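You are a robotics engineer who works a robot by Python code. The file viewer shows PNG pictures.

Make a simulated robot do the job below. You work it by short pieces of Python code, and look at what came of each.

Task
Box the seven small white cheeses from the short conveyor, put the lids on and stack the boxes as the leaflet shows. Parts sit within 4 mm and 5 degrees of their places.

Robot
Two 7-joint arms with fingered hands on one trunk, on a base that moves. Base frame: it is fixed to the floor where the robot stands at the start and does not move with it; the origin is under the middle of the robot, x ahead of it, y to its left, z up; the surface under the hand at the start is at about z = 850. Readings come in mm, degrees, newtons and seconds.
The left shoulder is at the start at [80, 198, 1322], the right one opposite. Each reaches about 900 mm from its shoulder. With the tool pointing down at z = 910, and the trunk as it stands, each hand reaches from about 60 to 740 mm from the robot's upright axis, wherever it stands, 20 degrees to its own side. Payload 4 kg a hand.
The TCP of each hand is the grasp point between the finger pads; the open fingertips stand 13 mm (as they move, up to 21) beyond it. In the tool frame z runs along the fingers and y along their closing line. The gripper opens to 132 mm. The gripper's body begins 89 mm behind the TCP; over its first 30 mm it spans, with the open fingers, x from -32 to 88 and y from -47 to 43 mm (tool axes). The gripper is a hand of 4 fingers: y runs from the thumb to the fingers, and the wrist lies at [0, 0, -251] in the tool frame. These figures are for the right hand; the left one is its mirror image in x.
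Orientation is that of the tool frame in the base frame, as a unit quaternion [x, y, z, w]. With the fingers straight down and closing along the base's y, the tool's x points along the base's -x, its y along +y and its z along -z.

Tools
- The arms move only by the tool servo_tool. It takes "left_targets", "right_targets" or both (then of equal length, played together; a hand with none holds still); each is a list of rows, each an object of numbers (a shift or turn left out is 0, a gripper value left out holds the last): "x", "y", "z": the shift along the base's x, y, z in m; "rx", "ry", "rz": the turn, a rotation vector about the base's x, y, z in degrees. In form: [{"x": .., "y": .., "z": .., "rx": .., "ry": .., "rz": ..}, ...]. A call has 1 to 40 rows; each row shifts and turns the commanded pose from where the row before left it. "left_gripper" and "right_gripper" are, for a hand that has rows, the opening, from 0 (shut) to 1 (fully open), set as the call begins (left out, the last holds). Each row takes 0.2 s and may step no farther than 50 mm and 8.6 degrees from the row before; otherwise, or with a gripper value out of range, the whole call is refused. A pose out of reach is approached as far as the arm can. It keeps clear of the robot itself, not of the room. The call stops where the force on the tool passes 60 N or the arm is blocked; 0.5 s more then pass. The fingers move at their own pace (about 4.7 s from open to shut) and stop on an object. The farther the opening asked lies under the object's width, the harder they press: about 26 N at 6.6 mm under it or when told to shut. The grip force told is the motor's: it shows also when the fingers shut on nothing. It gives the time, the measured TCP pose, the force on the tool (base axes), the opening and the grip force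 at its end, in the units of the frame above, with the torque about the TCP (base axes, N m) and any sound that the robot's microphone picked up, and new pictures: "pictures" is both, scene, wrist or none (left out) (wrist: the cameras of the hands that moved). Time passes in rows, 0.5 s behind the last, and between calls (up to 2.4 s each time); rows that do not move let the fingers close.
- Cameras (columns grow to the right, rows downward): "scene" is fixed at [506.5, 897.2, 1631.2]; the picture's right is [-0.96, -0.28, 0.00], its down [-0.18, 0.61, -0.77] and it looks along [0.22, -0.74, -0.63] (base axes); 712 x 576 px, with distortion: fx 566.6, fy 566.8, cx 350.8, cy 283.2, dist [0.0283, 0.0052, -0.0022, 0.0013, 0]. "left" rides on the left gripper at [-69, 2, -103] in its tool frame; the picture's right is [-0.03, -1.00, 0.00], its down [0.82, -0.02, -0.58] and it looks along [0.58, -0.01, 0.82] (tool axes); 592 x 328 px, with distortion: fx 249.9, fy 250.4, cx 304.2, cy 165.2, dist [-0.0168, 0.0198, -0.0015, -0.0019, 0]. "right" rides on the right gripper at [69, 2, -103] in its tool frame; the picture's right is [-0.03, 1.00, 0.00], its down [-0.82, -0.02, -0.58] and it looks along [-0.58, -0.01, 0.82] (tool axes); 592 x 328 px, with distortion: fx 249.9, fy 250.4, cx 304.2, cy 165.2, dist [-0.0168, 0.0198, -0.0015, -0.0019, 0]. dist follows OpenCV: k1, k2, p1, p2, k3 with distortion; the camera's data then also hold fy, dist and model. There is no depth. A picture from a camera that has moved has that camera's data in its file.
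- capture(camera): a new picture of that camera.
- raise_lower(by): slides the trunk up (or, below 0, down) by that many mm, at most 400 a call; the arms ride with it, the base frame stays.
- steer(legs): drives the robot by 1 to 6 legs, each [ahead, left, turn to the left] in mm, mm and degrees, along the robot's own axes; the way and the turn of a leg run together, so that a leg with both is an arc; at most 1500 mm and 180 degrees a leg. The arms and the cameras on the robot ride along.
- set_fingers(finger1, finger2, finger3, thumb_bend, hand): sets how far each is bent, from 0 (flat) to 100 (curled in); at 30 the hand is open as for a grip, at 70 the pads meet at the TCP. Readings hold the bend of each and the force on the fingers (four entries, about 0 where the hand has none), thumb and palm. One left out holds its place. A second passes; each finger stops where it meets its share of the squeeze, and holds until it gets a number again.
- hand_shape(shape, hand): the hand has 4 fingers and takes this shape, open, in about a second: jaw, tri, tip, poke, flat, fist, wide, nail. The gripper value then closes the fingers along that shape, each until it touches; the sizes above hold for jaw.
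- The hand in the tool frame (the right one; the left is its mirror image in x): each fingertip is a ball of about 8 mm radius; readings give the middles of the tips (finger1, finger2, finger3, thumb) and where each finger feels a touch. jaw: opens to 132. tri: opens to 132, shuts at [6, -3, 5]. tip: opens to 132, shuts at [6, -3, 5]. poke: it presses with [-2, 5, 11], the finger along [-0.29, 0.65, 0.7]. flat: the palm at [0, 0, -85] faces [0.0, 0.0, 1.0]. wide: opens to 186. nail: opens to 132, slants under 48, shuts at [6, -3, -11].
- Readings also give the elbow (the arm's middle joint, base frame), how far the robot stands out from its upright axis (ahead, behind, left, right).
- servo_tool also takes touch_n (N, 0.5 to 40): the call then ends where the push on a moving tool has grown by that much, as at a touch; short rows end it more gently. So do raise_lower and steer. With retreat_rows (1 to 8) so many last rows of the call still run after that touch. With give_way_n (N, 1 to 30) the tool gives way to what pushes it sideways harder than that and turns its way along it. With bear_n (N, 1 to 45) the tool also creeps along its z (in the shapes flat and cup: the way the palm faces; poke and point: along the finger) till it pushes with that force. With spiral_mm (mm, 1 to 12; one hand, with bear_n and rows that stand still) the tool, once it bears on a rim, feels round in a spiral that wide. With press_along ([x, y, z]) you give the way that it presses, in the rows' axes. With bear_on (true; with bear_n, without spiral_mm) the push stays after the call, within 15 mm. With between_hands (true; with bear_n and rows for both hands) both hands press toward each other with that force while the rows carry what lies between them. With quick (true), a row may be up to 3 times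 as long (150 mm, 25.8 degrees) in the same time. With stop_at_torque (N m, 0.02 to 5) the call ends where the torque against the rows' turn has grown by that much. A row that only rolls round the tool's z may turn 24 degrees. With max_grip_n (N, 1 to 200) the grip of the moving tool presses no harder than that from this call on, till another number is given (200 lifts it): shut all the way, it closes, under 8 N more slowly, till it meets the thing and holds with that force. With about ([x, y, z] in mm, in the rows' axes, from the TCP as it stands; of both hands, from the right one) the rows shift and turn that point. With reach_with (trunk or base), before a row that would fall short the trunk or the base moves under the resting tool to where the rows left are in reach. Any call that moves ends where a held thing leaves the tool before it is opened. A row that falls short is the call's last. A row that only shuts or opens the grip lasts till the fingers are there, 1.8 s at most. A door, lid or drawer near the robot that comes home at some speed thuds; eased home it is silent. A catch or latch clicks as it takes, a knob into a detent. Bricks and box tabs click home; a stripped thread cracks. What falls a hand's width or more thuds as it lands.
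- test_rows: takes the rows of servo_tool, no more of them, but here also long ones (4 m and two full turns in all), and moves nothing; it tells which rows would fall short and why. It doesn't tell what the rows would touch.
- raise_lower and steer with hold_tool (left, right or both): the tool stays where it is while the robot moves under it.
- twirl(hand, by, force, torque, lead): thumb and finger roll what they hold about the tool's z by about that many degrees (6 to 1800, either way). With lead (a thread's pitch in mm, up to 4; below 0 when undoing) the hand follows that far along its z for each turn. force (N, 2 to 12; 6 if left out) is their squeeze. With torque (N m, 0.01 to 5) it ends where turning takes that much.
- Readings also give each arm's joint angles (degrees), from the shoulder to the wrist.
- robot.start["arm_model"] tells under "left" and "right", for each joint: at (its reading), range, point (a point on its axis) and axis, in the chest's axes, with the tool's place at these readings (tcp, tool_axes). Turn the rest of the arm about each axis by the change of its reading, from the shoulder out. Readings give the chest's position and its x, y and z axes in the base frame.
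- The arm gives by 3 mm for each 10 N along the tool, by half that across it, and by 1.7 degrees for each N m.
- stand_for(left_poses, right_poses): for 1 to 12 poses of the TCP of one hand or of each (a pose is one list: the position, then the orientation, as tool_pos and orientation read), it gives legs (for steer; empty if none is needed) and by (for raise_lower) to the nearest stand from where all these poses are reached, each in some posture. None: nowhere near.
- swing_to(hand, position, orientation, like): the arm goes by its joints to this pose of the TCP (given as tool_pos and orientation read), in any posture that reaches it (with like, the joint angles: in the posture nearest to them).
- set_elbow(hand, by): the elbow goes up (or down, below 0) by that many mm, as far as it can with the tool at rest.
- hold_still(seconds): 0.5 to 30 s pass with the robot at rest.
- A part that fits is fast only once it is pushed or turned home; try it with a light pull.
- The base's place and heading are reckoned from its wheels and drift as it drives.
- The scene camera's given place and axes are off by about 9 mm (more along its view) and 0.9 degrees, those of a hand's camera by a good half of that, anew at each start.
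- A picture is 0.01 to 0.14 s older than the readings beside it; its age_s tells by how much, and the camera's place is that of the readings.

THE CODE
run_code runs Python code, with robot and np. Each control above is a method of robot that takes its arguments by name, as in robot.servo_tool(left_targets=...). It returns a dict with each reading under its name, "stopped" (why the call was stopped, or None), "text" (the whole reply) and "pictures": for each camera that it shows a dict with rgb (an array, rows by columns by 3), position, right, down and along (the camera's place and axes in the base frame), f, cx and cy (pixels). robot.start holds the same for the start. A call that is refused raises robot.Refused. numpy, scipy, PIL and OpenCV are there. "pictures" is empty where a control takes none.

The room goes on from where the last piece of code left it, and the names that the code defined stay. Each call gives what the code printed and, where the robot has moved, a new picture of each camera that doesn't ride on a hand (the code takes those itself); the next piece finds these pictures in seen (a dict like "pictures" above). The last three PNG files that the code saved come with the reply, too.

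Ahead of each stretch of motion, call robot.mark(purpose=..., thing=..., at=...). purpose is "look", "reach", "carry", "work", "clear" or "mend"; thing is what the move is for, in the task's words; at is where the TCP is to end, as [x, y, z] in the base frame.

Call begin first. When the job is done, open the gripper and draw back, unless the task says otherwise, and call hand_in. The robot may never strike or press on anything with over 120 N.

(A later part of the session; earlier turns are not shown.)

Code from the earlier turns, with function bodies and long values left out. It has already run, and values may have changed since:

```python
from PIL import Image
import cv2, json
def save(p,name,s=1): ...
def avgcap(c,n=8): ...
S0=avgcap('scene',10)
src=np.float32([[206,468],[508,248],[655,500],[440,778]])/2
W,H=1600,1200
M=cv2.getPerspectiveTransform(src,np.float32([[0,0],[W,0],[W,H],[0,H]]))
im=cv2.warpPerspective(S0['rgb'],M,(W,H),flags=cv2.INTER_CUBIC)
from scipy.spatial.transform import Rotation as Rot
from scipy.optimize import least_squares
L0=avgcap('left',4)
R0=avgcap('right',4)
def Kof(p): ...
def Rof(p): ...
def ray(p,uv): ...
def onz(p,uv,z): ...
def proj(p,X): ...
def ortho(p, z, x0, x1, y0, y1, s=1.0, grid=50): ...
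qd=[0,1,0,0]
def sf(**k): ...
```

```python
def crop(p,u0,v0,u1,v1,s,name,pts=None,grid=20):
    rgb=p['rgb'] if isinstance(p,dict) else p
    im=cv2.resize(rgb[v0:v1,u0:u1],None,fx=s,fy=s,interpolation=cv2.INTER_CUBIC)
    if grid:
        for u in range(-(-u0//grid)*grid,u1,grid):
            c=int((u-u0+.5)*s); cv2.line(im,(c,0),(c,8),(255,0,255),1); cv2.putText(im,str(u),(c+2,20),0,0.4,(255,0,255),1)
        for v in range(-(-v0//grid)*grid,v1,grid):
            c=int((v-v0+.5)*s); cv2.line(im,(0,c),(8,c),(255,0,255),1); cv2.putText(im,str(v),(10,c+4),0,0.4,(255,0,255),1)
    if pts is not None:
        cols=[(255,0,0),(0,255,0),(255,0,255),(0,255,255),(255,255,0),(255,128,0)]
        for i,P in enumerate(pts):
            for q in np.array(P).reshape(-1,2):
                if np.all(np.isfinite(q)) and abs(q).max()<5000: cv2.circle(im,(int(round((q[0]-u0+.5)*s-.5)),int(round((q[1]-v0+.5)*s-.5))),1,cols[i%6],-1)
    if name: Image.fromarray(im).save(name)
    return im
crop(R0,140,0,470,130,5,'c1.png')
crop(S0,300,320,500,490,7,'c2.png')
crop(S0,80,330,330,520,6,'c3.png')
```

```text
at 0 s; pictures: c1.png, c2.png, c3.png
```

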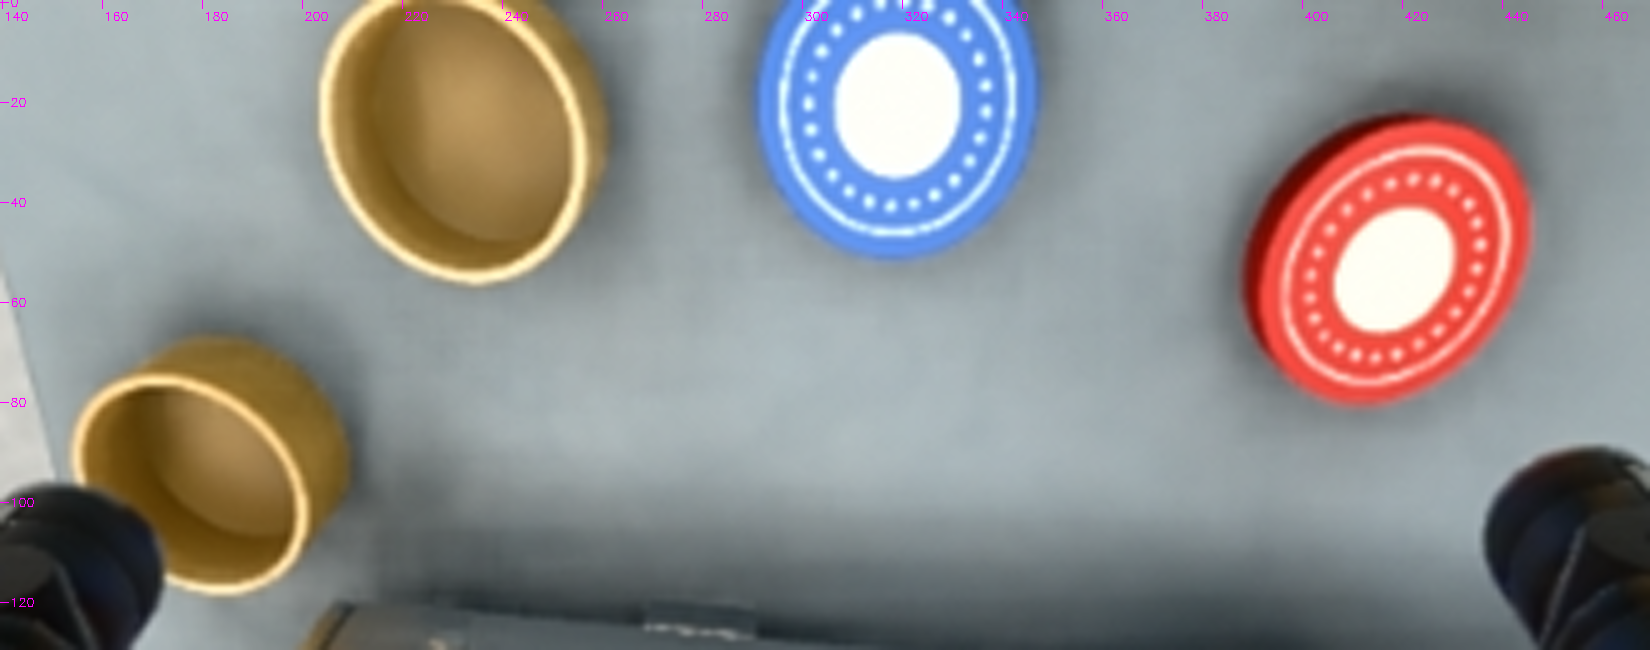

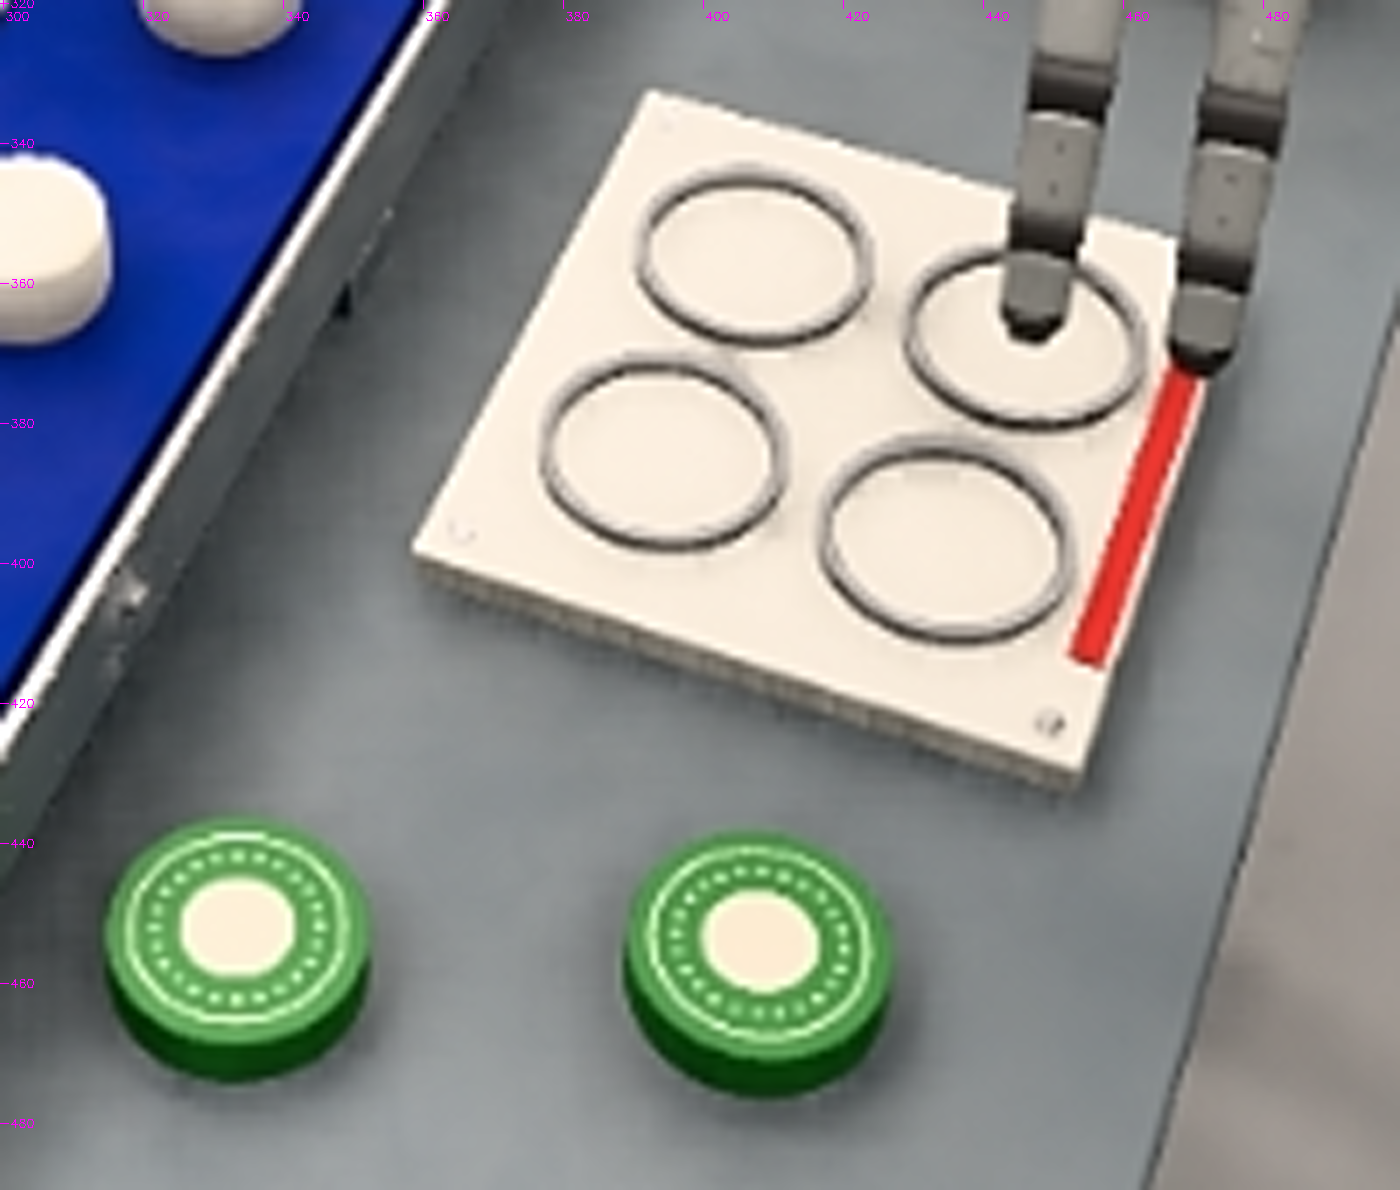

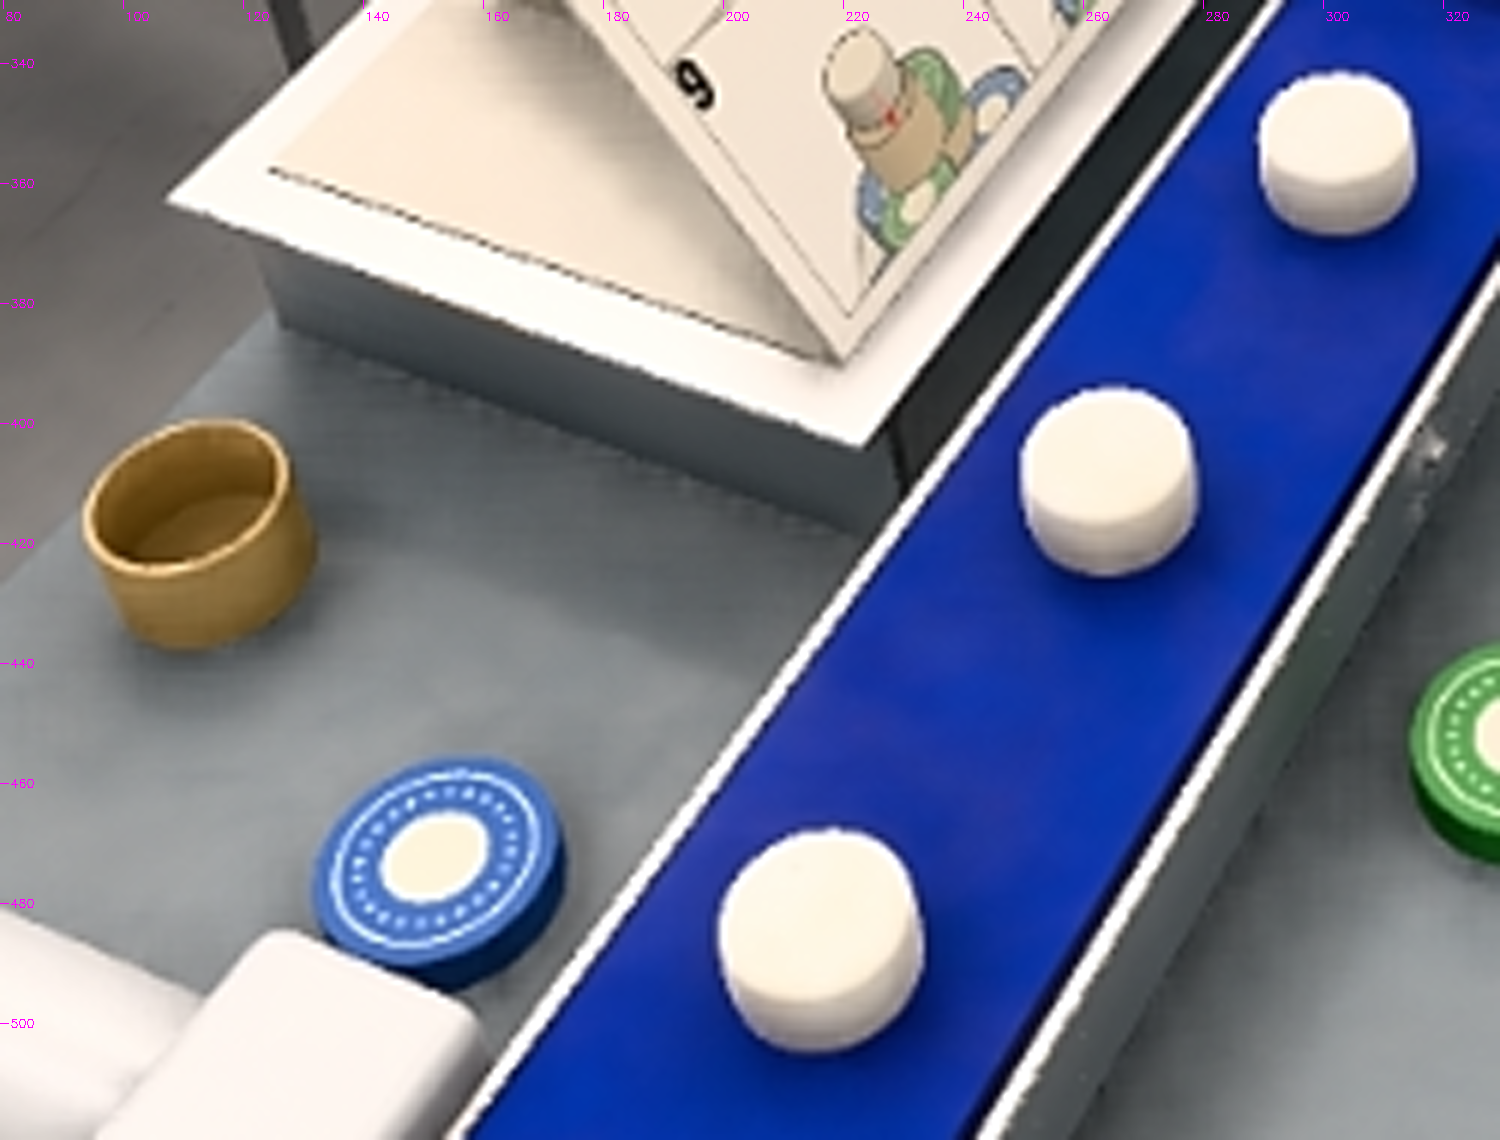

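```python
def corr(p,c):
    q=dict(p); R=Rof(p); q['position']=p['position']+R@c[:3]; R=R@Rot.from_rotvec(np.radians(c[3:6])).as_matrix()
    q['right'],q['down'],q['along']=R.T; return q
h=lambda a,b:((a+.5)/2-.5,(b+.5)/2-.5)
obs={'red':{'S':h(882,594),'R':h(837,107)},'bl2':{'S':h(714,440),'R':h(481,421)},
'B3':{'S':h(885,436),'R':h(355,194)},'B6':{'S':h(635,400),'R':h(465,521)},'B5':{'S':h(700,457),'R':h(565,436)},'B4':{'S':h(664,488),'R':h(657,453)},
'c1':{'S':h(777,448),'R':h(596,386)},'c2':{'S':h(752,476),'R':h(696,398)},
'pFR':{'S':(392.3,332.5),'R':h(1010,227)},'pNL':{'S':(453.8,429.3),'L':h(394,186)},'sNL':{'S':(449.4,422.7),'L':h(412,169)},
'rFR':{'S':(407.3,356.1),'R':h(1138,157)},'rNL':{'S':(434.6,396.6),'L':h(511,94)},'rNR':{'S':(446,368),'L':h(685,123)},
'eN':{'S':h(855,406),'R':h(380,294)},'eF':{'S':h(767,388),'R':h(407,436)},'stFR':{'S':h(677,499),'R':h(747,457)}}
cams={'S':S0,'L':L0,'R':R0}
names=list(obs)
def res(x):
    cc={k:corr(cams[k],x[6*i:6*i+6]) for i,k in enumerate('SLR')}
    r=[x[0:3]/np.array([7,7,12]),x[3:6]/.7,x[6:9]/3,x[9:12]/.35,x[12:15]/3,x[15:18]/.35]
    for i,n in enumerate(names):
        for k,uv in obs[n].items(): r.append((proj(cc[k],x[18+3*i:21+3*i])[0]-uv)/.7)
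    r.append((proj(cc['S'],[[513.6,260.1,982],[478.1,259.8,982.7]])-[[447.3,363.3],[471.3,367.8]]).ravel()/1.)
    return np.concatenate(r)
x0=np.r_[np.zeros(18),np.concatenate([onz(S0,obs[n]['S'],870) for n in names])]
s=least_squares(res,x0); np.set_printoptions(precision=2,suppress=True,linewidth=150)
print(s.x[:18].reshape(3,6),s.cost)
for i,n in enumerate(names): print(n,s.x[18+3*i:21+3*i])
cS,cL,cR=s.x[:18].reshape(3,6)
Sc,Lc,Rc=corr(S0,cS),corr(L0,cL),corr(R0,cR)
```

```text
[[ 4.05 -4.41 14.53  0.43  1.29  0.09]
 [-0.54 -1.64 -0.46  0.1  -0.04  0.03]
 [-0.87  2.46 -0.73 -0.11  0.11 -0.  ]] 6.3185118661550925
red [554.39 -41.17 861.25]
bl2 [ 800.03 -285.22  857.25]
B3 [ 591.95 -318.4   878.95]
B6 [ 912.98 -315.86  878.1 ]
B5 [ 797.91 -211.51  878.38]
B4 [ 819.5  -135.58  879.74]
c1 [ 700.28 -181.41  927.57]
c2 [ 713.17 -118.02  927.24]
pFR [630.12  89.99 859.65]
pNL [485.19 285.61 860.31]
sNL [493.7  275.19 861.31]
rFR [588.65 144.72 859.72]
rNL [526.02 227.28 860.93]
rNR [515.72 152.31 857.62]
eN [ 630.73 -297.03  927.3 ]
eF [ 741.77 -310.84  927.46]
stFR [785.53 -72.35 914.51]
at 0 s; pictures: none, as the robot has not moved
```

```python
zt=845
for n,uv,z in [('g1',h(818,908),861),('g2',h(667,904),861),('blL',(151.5,472),860),('B7',(110.5,412),880),('c3',h(726,526),927),('c4',h(662,623),927),('c5',h(605,703),927),('c6',h(529,812),927),('c7',h(433,964),927),
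 ('rFL',(394.4,384.2),860),('stFL',h(447,808),915),('stBL',h(216,726),915),('gb1',h(255,970),920),('gb2',h(321,1000),920),('gb3',h(172,1062),920),('gb4',h(262,1097),920),('mot',h(140,957),905),
 ('edge1',h(1057,520),845),('edge2',h(884,1150),845),('cornerFR',h(615,382),845),('backL',h(0,1017),845),('railF',h(455,840),900),('railF2',h(300,1060),900),('railF3',h(700,490),900),('railN',h(425,1145),900),('railN2',h(845,432),900),('leafBL',h(440,778),918),('leafBR',h(655,500),918)]:
    print(n,onz(Sc,uv,z))
for n,uv,z in [('bl1',h(638,42),860),('bl3',h(583,516),859),('B2',h(460,54),879),('stBR',h(690,607),915),('tR',h(250,0),845)]: print(n,onz(Rc,uv,z))
print('B1',onz(Lc,h(1100,252),880),'edge',onz(Lc,[h(0,195),h(1184,350)],845))
def tri(*a):
    A=np.zeros((3,3));b=np.zeros(3)
    for p,uv in a:
        d=ray(p,uv)[0]; M=np.eye(3)-np.outer(d,d); A+=M; b+=M@p['position']
    return np.linalg.solve(A,b)
print('column foot right',tri((Sc,(440+1062/5,380+535/5)),(Lc,(180+1003/5,110+318/5))))
print('slot',tri((Sc,(440+1003/5,380+575/5)),(Lc,(180+972/5,110+287/5))))
# leaflet top corners: in vertical planes through bottom corners, normal to table's long axis
ey=np.array([np.sin(np.radians(7.2)),np.cos(np.radians(7.2)),0])
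for uv,b in [(h(206,468),h(440,778)),(h(508,248),h(655,500))]:
    B=onz(Sc,b,918); d=ray(Sc,uv)[0]; t=((B-Sc['position'])@ey)/(d@ey); print('leaf top',Sc['position']+t*d)
save(ortho(Sc,900,350,1150,-450,750,1.2,50),'o1.png')
```

```text
g1 [547.39 351.85 861.  ]
g2 [661.98 380.66 861.  ]
blL [916.02 487.99 860.  ]
B7 [1026.07  418.75  880.  ]
c3 [719.52 -24.65 927.  ]
c4 [739.36 136.42 927.  ]
c5 [756.39 247.75 927.  ]
c6 [774.54 374.01 927.  ]
c7 [788.16 512.43 927.  ]
rFL [598.12 218.16 860.  ]
stFL [842.44 379.1  915.  ]
stBL [1065.54  351.91  915.  ]
gb1 [905.15 544.96 920.  ]
gb2 [850.82 552.79 920.  ]
gb3 [919.29 615.25 920.  ]
gb4 [852.29 620.14 920.  ]
mot [995.97 549.94 905.  ]
edge1 [ 379.38 -248.98  845.  ]
edge2 [471.43 512.74 845.  ]
cornerFR [ 971.54 -405.99  845.  ]
backL [1101.82  589.54  845.  ]
railF [829.97 395.59 900.  ]
railF2 [851.83 584.82 900.  ]
railF3 [ 772.01 -116.14  900.  ]
railN [748.86 612.57 900.  ]
railN2 [ 637.46 -280.62  900.  ]
leafBL [859.5  354.95 918.  ]
leafBR [806.72 -59.91 918.  ]
bl1 [ 520.49 -153.48  860.  ]
bl3 [ 936.2  -204.87  859.  ]
B2 [ 521.92 -243.2   879.  ]
stBR [1010.56  -98.45  915.  ]
tR [ 499.15 -357.23  845.  ]
B1 [468.55 -43.11 880.  ] edge [[ 468.3   485.5   845.  ]
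 [ 387.6  -170.04  845.  ]]
column foot right [ -62.51 -150.81  250.37]
slot [ -30.21 -117.87  250.39]
leaf top [1007.67  336.24 1176.21]
leaf top [ 957.29  -78.93 1172.27]
at 0 s; pictures: o1.png
```

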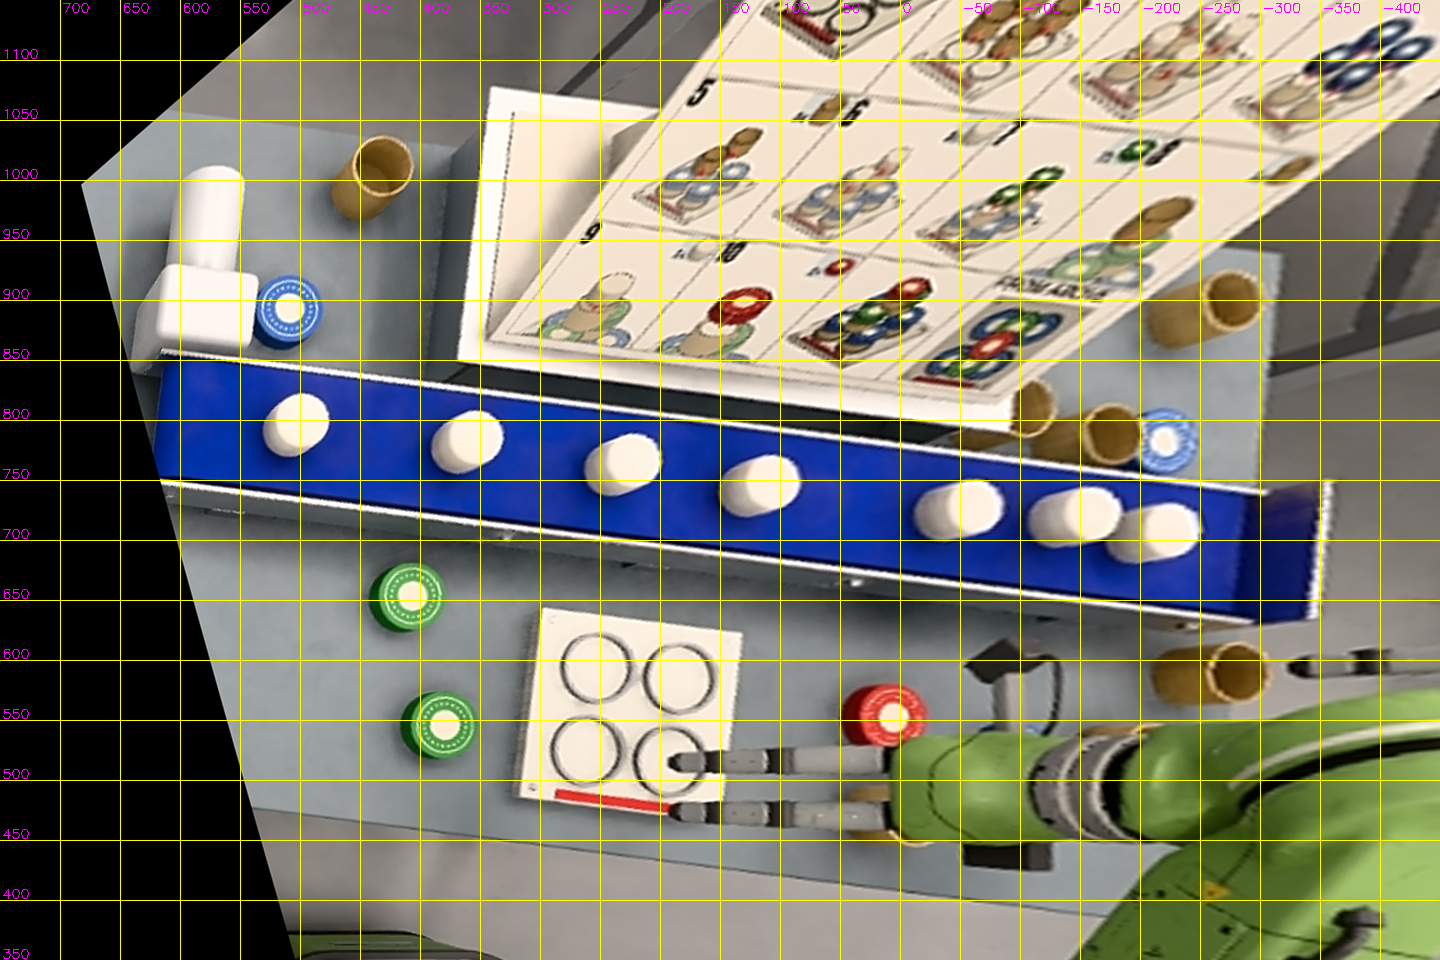

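```python
W0={'B1':[468.5,-43],'B2':[522,-243],'B3':[592,-318.4],'B4':[819.5,-135.6],'B5':[798,-211.5],'B6':[913,-316],'B7':[1026,419],
'bl1':[520.5,-153.5],'bl2':[799,-284.5],'bl3':[936,-205],'blL':[916,488],'g1':[547.4,352],'g2':[662,380.7],'red':[554.4,-41.2],
'c1':[700.3,-181.4],'c2':[713.2,-118],'c3':[719.5,-24.7],'c4':[739.4,136.4],'c5':[756.4,247.8],'c6':[774.5,374],'c7':[788.2,512.4],
'rFR':[588.7,144.7],'rFL':[598,218.2],'rNL':[526,227.3],'rNR':[516.5,153]}
def Rz(a): return Rot.from_euler('z',a,degrees=True)
RD=Rot.from_quat([0,1,0,0])
def vtest(hand,st,seq):
    # seq of (xyz world, yaw world); st=(x,y,heading)
    p=np.array(robot.start[hand+'_tool_pos']); y=0; rows=[]
    for P,yaw in seq:
        Q=Rz(-st[2]).apply(np.array(P,float)-[st[0],st[1],0]); yy=yaw-st[2]
        d=(Q-p)/1000; rows.append(dict(x=d[0],y=d[1],z=d[2],rz=yy-y)); p=Q; y=yy
    r=robot.test_rows(**{hand+'_targets':rows}); return r['text']
w=lambda n,z:W0[n]+[z]
st=(310,130,-7)
for a,b in [('B1','rFL'),('B2','rNL'),('B6','rNL'),('bl3','rFL')]:
    print(a,b,vtest('right',st,[(w(a,980),-7),(w(a,865),-7),(w(a,980),-7),([650,-100,980],-7),(w(b,980),-7),(w(b,880),-7)]))
for a,b in [('blL','rFL'),('B7','rNL'),('g1','rNR'),('c5','rFR')]:
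    print(a,b,vtest('left',st,[(w('g2',1000),173),(w(a,980),173),(w(a,865),173),(w(a,980),173),([700,400,980],173),(w(b,980),173),(w(b,880),173)]))
```

```text
B1 rFL right hand would fall short: row 1, 2, 3, 4, 5, 6 (row 1: joint 3, 6 at its end (1 is at the shoulder); short by 344.0 mm and 0.0 degrees; the last pose is in reach with the trunk moved by 100.0 mm; with reach_with the robot looks for a place from which the rows are in reach)
right fingertips at the last pose, as now bent (base frame): [[257.0, 196.0, 876.0], [293.0, 196.0, 876.0], [293.0, 48.0, 876.0], [257.0, 48.0, 876.0]]
B2 rNL right hand would fall short: row 1, 2, 3, 4, 5, 6 (row 1: joint 3, 6 at its end (1 is at the shoulder); short by 306.0 mm and 0.0 degrees; the last pose is in reach with the trunk moved by 100.0 mm; with reach_with the robot looks for a place from which the rows are in reach)
right fingertips at the last pose, as now bent (base frame): [[185.0, 197.0, 876.0], [221.0, 197.0, 876.0], [221.0, 49.0, 876.0], [185.0, 49.0, 876.0]]
B6 rNL right hand would fall short: row 5, 6 (row 5: the arm would meet the other arm; short by 29.0 mm and 0.0 degrees; the last pose is in reach with the trunk moved by 100.0 mm; with reach_with the robot looks for a place from which the rows are in reach)
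right fingertips at the last pose, as now bent (base frame): [[185.0, 197.0, 876.0], [221.0, 197.0, 876.0], [221.0, 49.0, 876.0], [185.0, 49.0, 876.0]]
bl3 rFL right hand would fall short: row 5, 6 (row 5: the arm would meet the other arm; short by 12.0 mm and 0.0 degrees; the last pose is in reach with the trunk moved by 100.0 mm; with reach_with the robot looks for a place from which the rows are in reach)
right fingertips at the last pose, as now bent (base frame): [[257.0, 196.0, 876.0], [293.0, 196.0, 876.0], [293.0, 48.0, 876.0], [257.0, 48.0, 876.0]]
blL rFL left hand would fall short: row 1, 2, 3, 4, 5, 6 (row 1: joint 3, 6 at its end (1 is at the shoulder); short by 119.0 mm and 103.0 degrees; another posture of the arm reaches the last pose; with reach_with the robot looks for a place from which the rows are in reach)
left fingertips at the last pose, as now bent (base frame): [[256.0, 48.0, 875.0], [292.0, 48.0, 875.0], [292.0, 196.0, 875.0], [256.0, 196.0, 875.0]]
B7 rNL left hand would fall short: row 1, 2, 3, 5, 6, 7 (row 1: joint 3, 6 at its end (1 is at the shoulder); short by 119.0 mm and 103.0 degrees; another posture of the arm reaches the last pose; with reach_with the robot looks for a place from which the rows are in reach)
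left fingertips at the last pose, as now bent (base frame): [[184.0, 48.0, 875.0], [220.0, 48.0, 875.0], [220.0, 196.0, 875.0], [184.0, 196.0, 875.0]]
g1 rNR left hand would fall short: row 1, 2, 3, 4, 5, 6 (row 1: joint 3, 6 at its end (1 is at the shoulder); short by 119.0 mm and 103.0 degrees; another posture of the arm reaches the last pose; with reach_with the robot looks for a place from which the rows are in reach)
left fingertips at the last pose, as now bent (base frame): [[184.0, -27.0, 875.0], [220.0, -27.0, 875.0], [220.0, 121.0, 875.0], [184.0, 121.0, 875.0]]
c5 rFR left hand would fall short: row 1, 2, 5, 6 (row 1: joint 3, 6 at its end (1 is at the shoulder); short by 119.0 mm and 103.0 degrees; another posture of the arm reaches the last pose; with reach_with the robot looks for a place from which the rows are in reach)
left fingertips at the last pose, as now bent (base frame): [[256.0, -26.0, 875.0], [292.0, -26.0, 875.0], [292.0, 122.0, 875.0], [256.0, 122.0, 875.0]]
at 0 s; pictures: scene
```

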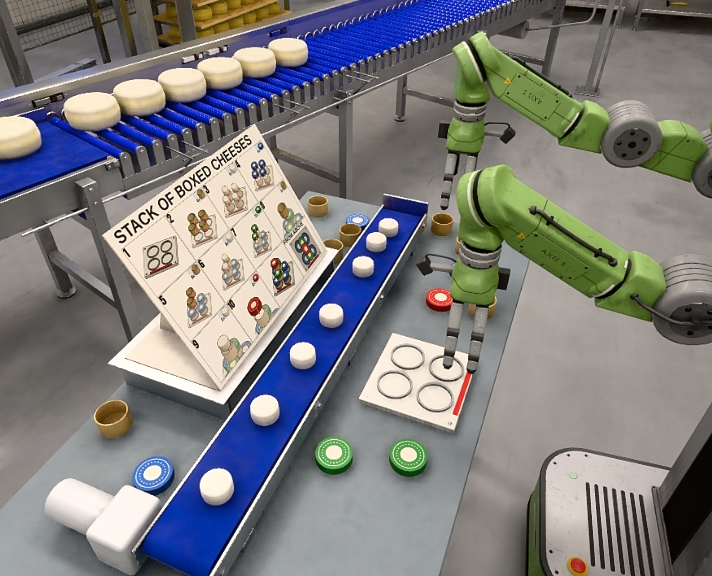

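```python
ST={'r':robot.start}
def upd(r):
    if 'right_tool_pos' in r: ST['r']=r
    return r
def pose(hand):
    r=ST['r']; return np.array(r[hand+'_tool_pos'],float),Rot.from_quat(r[hand+'_orientation'])
def ori(yaw): return Rz(yaw)*RD
def show(hand,r=None):
    r=r or ST['r']
    R=Rot.from_quat(r[hand+'_orientation'])*RD.inv()
    print('t',r['clock'],'stop',r['stopped'],'| pos',r[hand+'_tool_pos'],'rot',R.as_euler('zyx',degrees=True),'F',r[hand+'_force'],'w',r[hand+'_grip_width'],'gf',r[hand+'_gripper_force'],'ff',r[hand+'_finger forces'],'chest',r['chest position'])
    for l in r['text'].split('\n'):
        k=l.split(':')[0]
        if k not in robot.start or 'sound' in l: print('   ',l)
def pathpts(P,rad):
    P=[np.array(p,float) for p in P]; out=[P[0]]
    for i in range(1,len(P)-1):
        a,b,c=P[i-1:i+2]; la=np.linalg.norm(b-a); lc=np.linalg.norm(c-b)
        if la<1e-6 or lc<1e-6: continue
        ra=min(rad,la/2); rc=min(rad,lc/2)
        s=b+(a-b)/la*ra; e=b+(c-b)/lc*rc
        for t in np.linspace(0,1,12): out.append((1-t)**2*s+2*t*(1-t)*b+t*t*e)
    out.append(P[-1]); return np.array(out)
def mkrows(hand,wps,R1=None,v=40,a=12,rad=30,rspan=(0,1),wmax=8):
    p0,R0_=pose(hand); Q=pathpts([p0]+list(wps),rad)
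    s=np.r_[0,np.cumsum(np.linalg.norm(np.diff(Q,axis=0),axis=1))]; L=s[-1]
    rv=np.degrees((R1*R0_.inv()).as_rotvec()) if R1 is not None else np.zeros(3)
    n=1
    while True:
        st=np.array([min(v,a*(i+.7),a*(n-i-.3)) for i in range(n)])
        f=np.r_[0,np.cumsum(st)]/st.sum()
        g=np.clip((np.arange(n+1)/n-rspan[0])/(rspan[1]-rspan[0]),0,1)
        if st.sum()>=L and np.diff(g).max()*np.linalg.norm(rv)<=wmax: break
        n+=1
    X=np.c_[[np.interp(f*L,s,Q[:,k]) for k in range(3)]].T
    rows=[]
    for d,dg in zip(np.diff(X,axis=0)/1000,np.diff(g)):
        rows.append(dict(x=float(d[0]),y=float(d[1]),z=float(d[2]),rx=float(rv[0]*dg),ry=float(rv[1]*dg),rz=float(rv[2]*dg)))
    return rows
def go(hand,wps,R1=None,w=None,v=40,a=12,rad=30,rspan=(0,1),test=True,extra=0,**kw):
    rows=mkrows(hand,wps,R1,v,a,rad,rspan)+[dict(x=0.)]*extra
    if test:
        t=robot.test_rows(**{hand+'_targets':rows})['text']
        if 'short' in t.split('\n')[0] and 'would fall short' in t: print(t); raise Exception('would fall short')
    k={hand+'_targets':rows}; 
    if w is not None: k[hand+'_gripper']=w/132
    r=upd(robot.servo_tool(**k,**kw)); show(hand,r); return r
V=[]
def snap(hand,n=4,name=None,tag=''):
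    rs=[robot.capture(camera=hand) for _ in range(n)]
    ps=[r['pictures'][hand] for r in rs]; upd(rs[-1])
    p=dict(ps[-1]); p['rgb']=np.clip(np.mean([q['rgb'].astype(float) for q in ps],0)+.5,0,255).astype(np.uint8)
    p['hand']=hand; p['tcp'],p['R']=pose(hand); p['tips']=np.array(ST['r'][hand+'_fingertips']); p['tag']=tag; p['id']=len(V)
    p['spread']=np.ptp([q['position'] for q in ps],axis=0)
    V.append(p); print('view',p['id'],tag,p['position'],p['spread'])
    if name: save(p,name,2.5)
    return p
print(robot.capture(camera='right').keys())
snap('right',8,tag='start'); snap('left',8,tag='start')
robot.mark(purpose='reach',thing='box',at=[468,-43,868])
go('right',[[412,-36,955]],ori(-7),w=66)
snap('right',6,'a.png','B1 approach')
```

```text
dict_keys(['stopped', 'text', 'taken', 'pictures'])
view 0 start [ 489.9 -168.  1160.1] [0. 0. 0.]
view 1 start [ 565.6  186.4 1090.5] [0. 0. 0.]
t 2.8 stop None | pos [413.2, -35.4, 955.1] rot [-6.88 -0.33 -0.25] F [0.0, 1.3, -0.5] w 65.1 gf 0.1 ff [0.1, 0.1, 0.0, 0.0, 0.0, 0.0] chest [2.5, 0.1, 1319.1]
    right joints allow a turn about the tool's z of: [120.0, -230.0]
view 2 B1 approach [ 344.6  -25.  1059. ] [0. 0. 0.]
at 3 s; pictures: scene, a.png
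```

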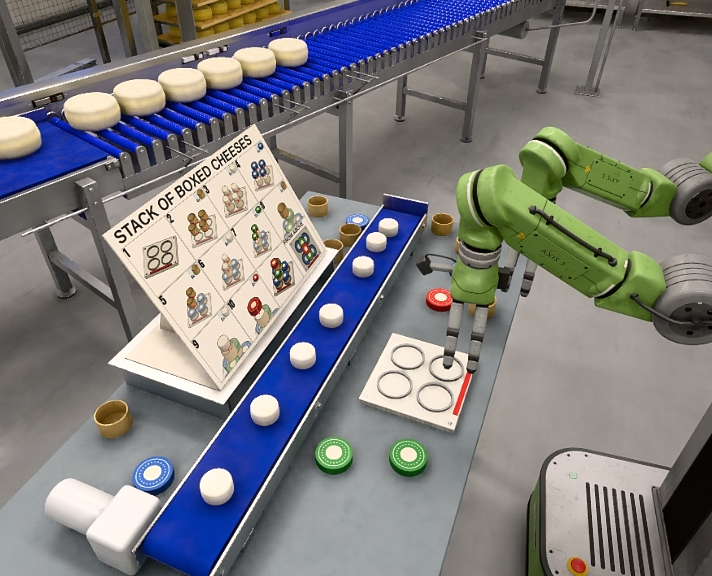

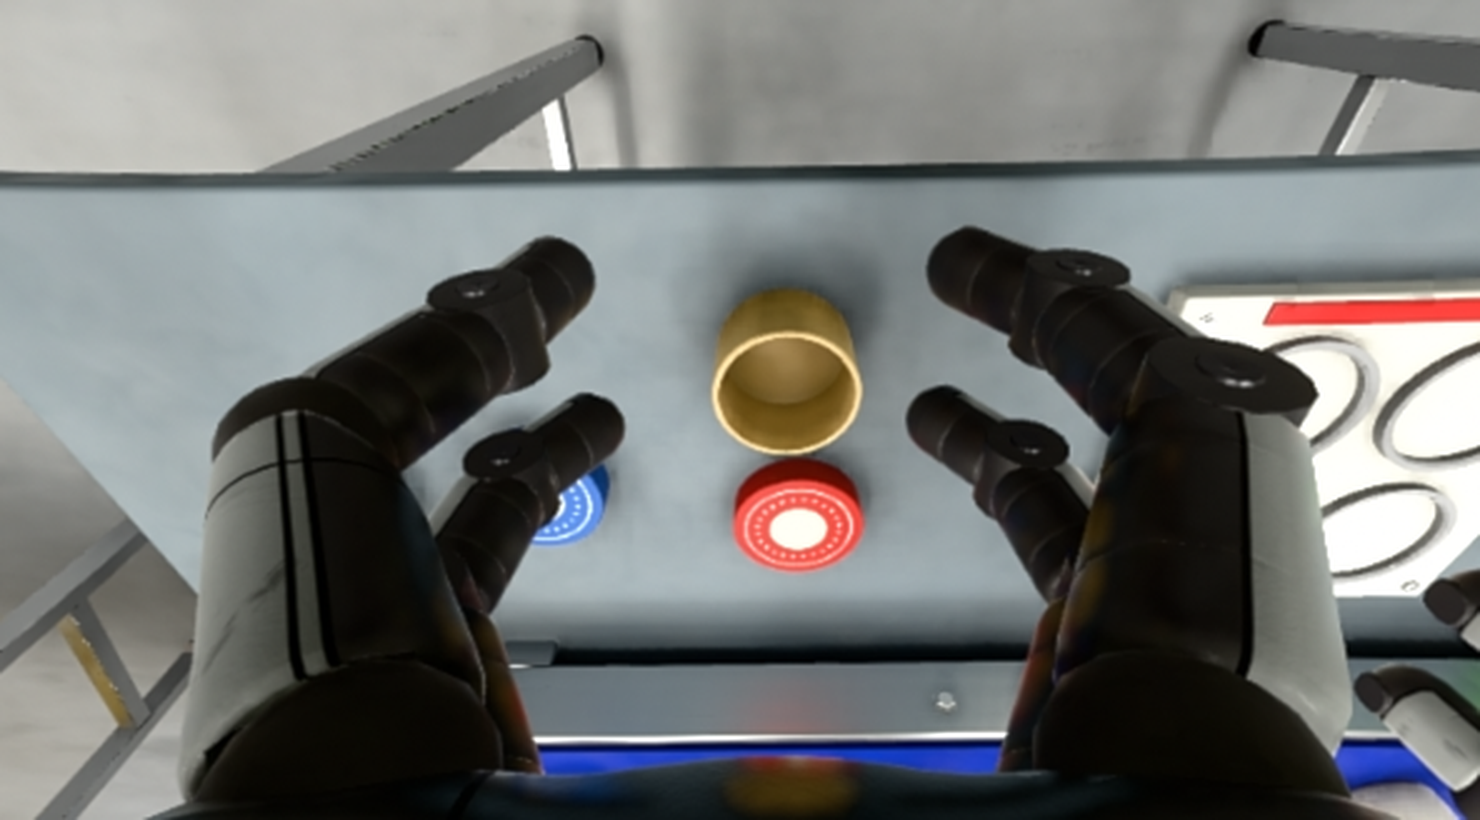

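```python
r=robot.capture(camera='right'); print(r['text'],r['taken'])
print(ST['r']['text'])
p=corr(V[2],cR)
print({k:v for k,v in V[2].items() if k in('right','down','along')})
print('legs',onz(p,[[590/2.5,52/2.5],[1268/2.5,38/2.5]],0))
print('floor seen to',onz(p,[[780/2.5,160/2.5]],0),onz(p,[[780/2.5,160/2.5]],200))
for hand,v in(('right',V[0]),('left',V[1]),('right',V[2])):
    print(v['R'].inv().apply(v['position']-v['tcp'])); 
    with np.printoptions(precision=4): print(v['R'].inv().as_matrix()@Rof(v))
crop(V[2],270,105,360,235,8,'a.png')
```

```text
taken 
clock: 2.8
left_tool_pos: [495.7, 186.4, 987.5]
left_orientation: [0.0, 1.0, 0.0, -0.001]
left_force: [-0.5, -0.4, 1.0]
left_torque: [-0.02, 0.02, 0.0]
left_grip_width: 131.8
left_gripper_force: 0.1
left_shape: jaw
left_bend: [30.0, 30.0, 30.0, 30.0]
left_finger forces: [0.0, 0.0, 0.0, 0.0, 0.1, 0.0]
left_fingertips: [[-18.0, 73.8, 5.2], [17.5, 73.5, 4.5], [17.6, -74.2, 5.1], [-17.3, -74.1, 4.3]]
left_joint angles: [-1.7, -14.1, 82.1, 50.0, 106.2, 163.5, -162.1]
left_elbow: [208.0, 194.0, 1129.7]
right_tool_pos: [413.2, -35.4, 955.1]
right_orientation: [0.06, 0.998, -0.002, 0.003]
right_force: [0.0, 1.3, -0.5]
right_torque: [0.01, 0.01, 0.02]
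right_grip_width: 65.1
right_gripper_force: 0.1
right_shape: jaw
right_bend: [50.0, 50.0, 50.0, 50.0]
right_finger forces: [0.1, 0.1, 0.0, 0.0, 0.0, 0.0]
right_fingertips: [[17.2, 40.2, 4.9], [-17.5, 40.1, 5.0], [-17.8, -40.1, 4.8], [17.9, -40.9, 5.5]]
right_joint angles: [-26.3, -29.4, 84.9, 60.0, 113.9, 154.6, 57.3]
right_elbow: [145.7, -162.8, 1110.6]
right joints allow a turn about the tool's z of: [120.0, -230.0]
trunk travel left (down, up): [-732.0, 108.0]
robot x, y, heading: [-1.5, -0.5, -0.0]
stands out: [591.0, 275.0, 275.0, 309.0]
chest position: [2.5, 0.1, 1319.1]
chest axes: [[1.0, 0.0, -0.0018], [0.0, 1.0, -0.0003], [0.0018, 0.0003, 1.0]]
{'right': array([ 0.15,  0.99, -0.  ]), 'down': array([ 0.81, -0.12,  0.58]), 'along': array([ 0.57, -0.09, -0.81])}
legs [[ 412.36 -291.35    0.  ]
 [ 542.06  694.45    0.  ]]
floor seen to [603.8  -33.01   0.  ] [555.21 -31.71 200.  ]
[  67.1     2.04 -103.4 ]
[[-0.0266 -0.8157 -0.5778]
 [ 0.9996 -0.0208 -0.0166]
 [ 0.0016 -0.5781  0.816 ]]
[ -70.     0.1 -103.3]
[[-0.0245  0.8153  0.5785]
 [-0.9997 -0.0202 -0.0138]
 [ 0.0004 -0.5787  0.8156]]
[  68.7     1.73 -104.34]
[[-0.0278 -0.8177 -0.575 ]
 [ 0.9996 -0.0232 -0.0153]
 [-0.0009 -0.5752  0.818 ]]
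at 3 s; pictures: a.png
```

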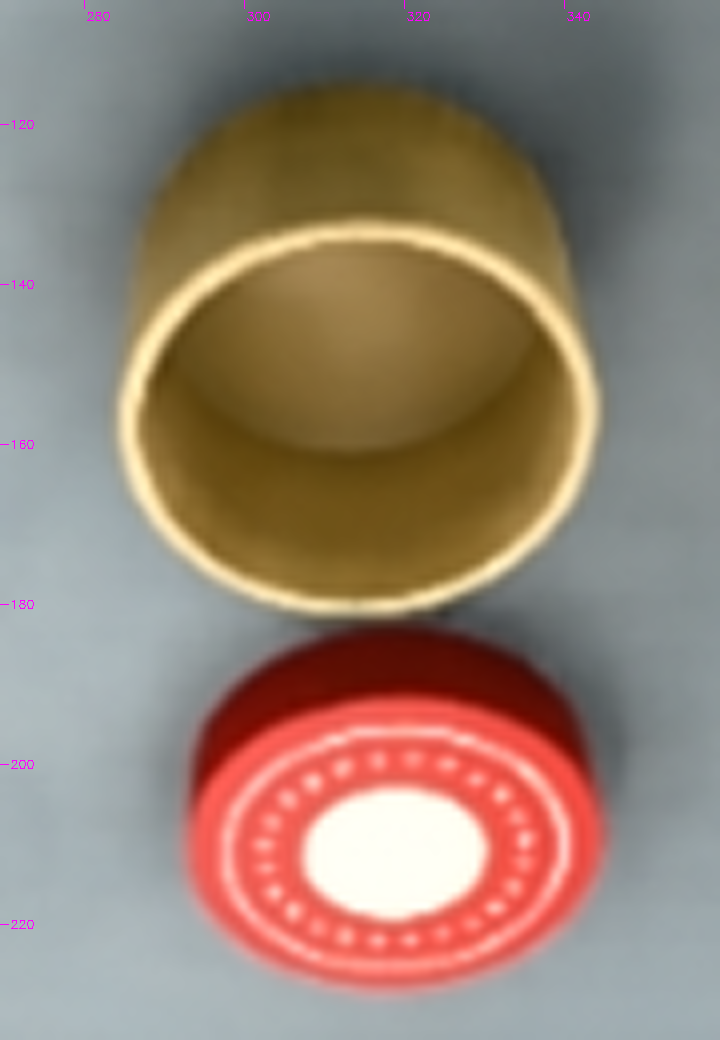

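```python
from scipy.ndimage import map_coordinates, gaussian_filter1d
snap('left',4,tag='start2'); 
with np.printoptions(precision=4): print(Rof(V[3]),Rof(V[1]))
MR={'right':RD.inv().as_matrix()@Rof(V[0]),'left':RD.inv().as_matrix()@Rof(V[1])}
MT={'right':np.array([69,2,-103.]),'left':np.array([-69,2,-103.])}
CAL={'right':cR.copy(),'left':cL.copy(),'scene':cS.copy()}
def nom(p):
    if p.get('hand','scene')=='scene': return p
    q=dict(p); Rt=Rof(p)@MR[p['hand']].T; q['position']=p['tcp']+Rt@MT[p['hand']]; q['Rt']=Rt; return q
def cam(p): return corr(nom(p),CAL[p.get('hand','scene')])
def basis(ax):
    ax=np.array(ax,float); ax/=np.linalg.norm(ax); u=np.array([1,0,0.])-ax*ax[0]; u/=np.linalg.norm(u); return u,np.cross(ax,u),ax
def circ(c,r,ax=(0,0,1),n=72,th=None):
    u,v,_=basis(ax); t=np.linspace(0,2*np.pi,n,endpoint=False) if th is None else np.radians(th)
    return np.array(c)+r*(np.cos(t)[:,None]*u+np.sin(t)[:,None]*v)
def chan(p,k):
    I=p['rgb'].astype(float)
    return {'lum':I.mean(2),'min':I.min(2),'r':I[...,0],'rg':(I[...,0]+I[...,1])/2,'yel':I[...,0]-I[...,2],'sat':(I.max(2)-I.min(2))/(I.max(2)+20)*255,'chr':I.max(2)-I.min(2)}[k]
def search(I,uv,nr,kind,rng,thr,sig=.6):
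    t=np.arange(-rng-4,rng+4.01,.1); S=uv[:,None]+t[None,:,None]*nr[:,None]
    pr=map_coordinates(I,[S[...,1],S[...,0]],order=3,mode='nearest')
    if kind=='ridge': f=-gaussian_filter1d(pr-pr.mean(1)[:,None],sig*10,axis=1,order=2,truncate=6)*100*sig*sig
    elif kind=='valley': f=gaussian_filter1d(pr-pr.mean(1)[:,None],sig*10,axis=1,order=2,truncate=6)*100*sig*sig
    elif kind=='fall': f=-gaussian_filter1d(pr,sig*10,axis=1,order=1)*10
    elif kind=='rise': f=gaussian_filter1d(pr,sig*10,axis=1,order=1)*10
    f=f[:,40:-40]; t=t[40:-40]; k=f.argmax(1); m=f.max(1)
    out=uv+t[k][:,None]*nr; H,Wd=I.shape
    ok=(m>thr)&(k>0)&(k<len(t)-1)&(out[:,0]>2)&(out[:,0]<Wd-3)&(out[:,1]>2)&(out[:,1]<H-3)
    return out,ok
def edges(p,c,r,ch,kind,rng=3,thr=5,ax=(0,0,1),sig=.6,th=None,dark=None):
    uv=proj(p,circ(c,r,ax,th=th)); uv2=proj(p,circ(c,r+.1,ax,th=th))
    tt=np.linspace(0,360,72,endpoint=False) if th is None else np.array(th)
    tg=proj(p,circ(c,r,ax,th=tt+.1))-uv; nr=np.c_[tg[:,1],-tg[:,0]]; nr/=np.linalg.norm(nr,axis=1)[:,None]
    nr*=np.sign(((uv2-uv)*nr).sum(1))[:,None]
    out,ok=search(chan(p,ch),uv,nr,kind,rng,thr,sig)
    if dark:
        M=cv2.erode(p['rgb'].max(2),np.ones((5,5),np.uint8)); ok&=map_coordinates(M,[out[:,1],out[:,0]],order=0)>dark
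    return out[ok]
def cres(p,uv,c,r,ax=(0,0,1),d=None):
    # approx. pixel distance of rays to circle
    if d is None: d=ray(p,uv)
    ax=np.array(ax,float); ax=ax/np.linalg.norm(ax); o=p['position']; c=np.array(c,float)
    t=((c-o)@ax)/(d@ax); X=o+d*t[:,None]-c; rr=np.linalg.norm(X,axis=1); e=X/rr[:,None]
    tg=np.cross(ax,e); n=np.cross(tg,d); n/=np.linalg.norm(n,axis=1)[:,None]
    return (rr-r)*np.abs((n*e).sum(1))/t*p['f']
def fitc(p,c,r,ch,kind,free='xyr',rngs=(6,3,1.5),**k):
    x=np.r_[c,r].astype(float); idx=['xyzr'.index(a) for a in free]
    for rng in rngs:
        uv=edges(p,x[:3],x[3],ch,kind,rng,**k)
        if len(uv)<6: return None
        d=ray(p,uv)
        def f(y):
            z=x.copy(); z[idx]=y; return cres(p,uv,z[:3],z[3],k.get('ax',(0,0,1)),d)
        s=least_squares(f,x[idx],loss='soft_l1',f_scale=.5); s=least_squares(f,s.x,loss='cauchy',f_scale=.3); x[idx]=s.x
    inl=np.abs(s.fun)<.7
    return x,uv[inl],np.sqrt(np.mean(s.fun[inl]**2))
SV=dict(S0); SV['hand']='scene'; SV['id']='S0'
for v,n,z,r,ch in [(V[2],'B1',880,25,'rg'),(V[1],'B1',880,25,'rg'),(V[0],'B2',880,25,'rg'),(V[0],'B3',880,25,'rg'),(V[0],'red',861,24,'min'),(V[2],'red',861,24,'min'),(V[0],'bl1',861,24,'min'),(SV,'g1',861,24,'min'),(V[1],'g1',861,24,'min'),(SV,'B7',880,25,'rg')]:
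    o=fitc(cam(v),W0[n]+[z],r,ch,'ridge',sig=1,rngs=(4,2,1.5)); print(v['id'],n,o[0],len(o[1]),o[2])
```

```text
view 3 start2 [ 565.8  186.5 1090.7] [0. 0. 0.]
[[ 0.0244 -0.8147 -0.5793]
 [-0.9997 -0.02   -0.014 ]
 [-0.0002  0.5795 -0.815 ]] [[ 0.0245 -0.8153 -0.5785]
 [-0.9997 -0.0202 -0.0138]
 [-0.0004  0.5787 -0.8156]]
2 B1 [467.73 -34.98 880.    24.62] 72 0.12479316181318392
1 B1 [466.36 -40.43 880.    25.37] 70 0.09214105177599453
0 B2 [ 520.99 -242.25  880.     24.91] 60 0.05589639739250011
0 B3 [ 590.29 -316.87  880.     24.87] 60 0.04967430784988117
0 red [553.28 -40.7  861.    24.01] 72 0.07514481106575949
2 red [552.58 -39.65 861.    23.73] 72 0.10195077654374704
0 bl1 [ 518.71 -152.99  861.     24.02] 53 0.05682979621974573
S0 g1 [548.41 352.58 861.    24.04] 72 0.1175204730373265
1 g1 [546.43 353.49 861.    24.11] 22 0.2912154286635656
S0 B7 [1026.01  418.72  880.     24.73] 72 0.07707178705747089
at 3 s; pictures: none, as the robot has not moved
```

```python
def toolcam(p):
    q=dict(p); hand=p['hand']; q['position']=MT[hand].copy(); q['right'],q['down'],q['along']=MR[hand].T
    return corr(q,CAL[hand])
def ballsil(q,c,r=8):
    c=np.array(c,float); d=c-q['position']; D=np.linalg.norm(d)
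    return proj(q,circ(c-d/D*r*r/D,r*np.sqrt(1-r*r/D/D),d,n=40))
q=toolcam(V[2]); y=40.3
crop(V[2],160,80,460,210,5,'a.png',[ballsil(q,[sx*17.7,sy*y,5]) for sx in(1,-1) for sy in(1,-1)])
y=73.8
crop(V[0],100,80,510,210,4,'b.png',[ballsil(q,[sx*17.7,sy*y,5]) for sx in(1,-1) for sy in(1,-1)])
q=toolcam(V[1])
crop(V[1],100,90,530,220,4,'c.png',[ballsil(q,[sx*17.7,sy*y,5]) for sx in(1,-1) for sy in(1,-1)])
```

```text
at 3 s; pictures: a.png, b.png, c.png
```

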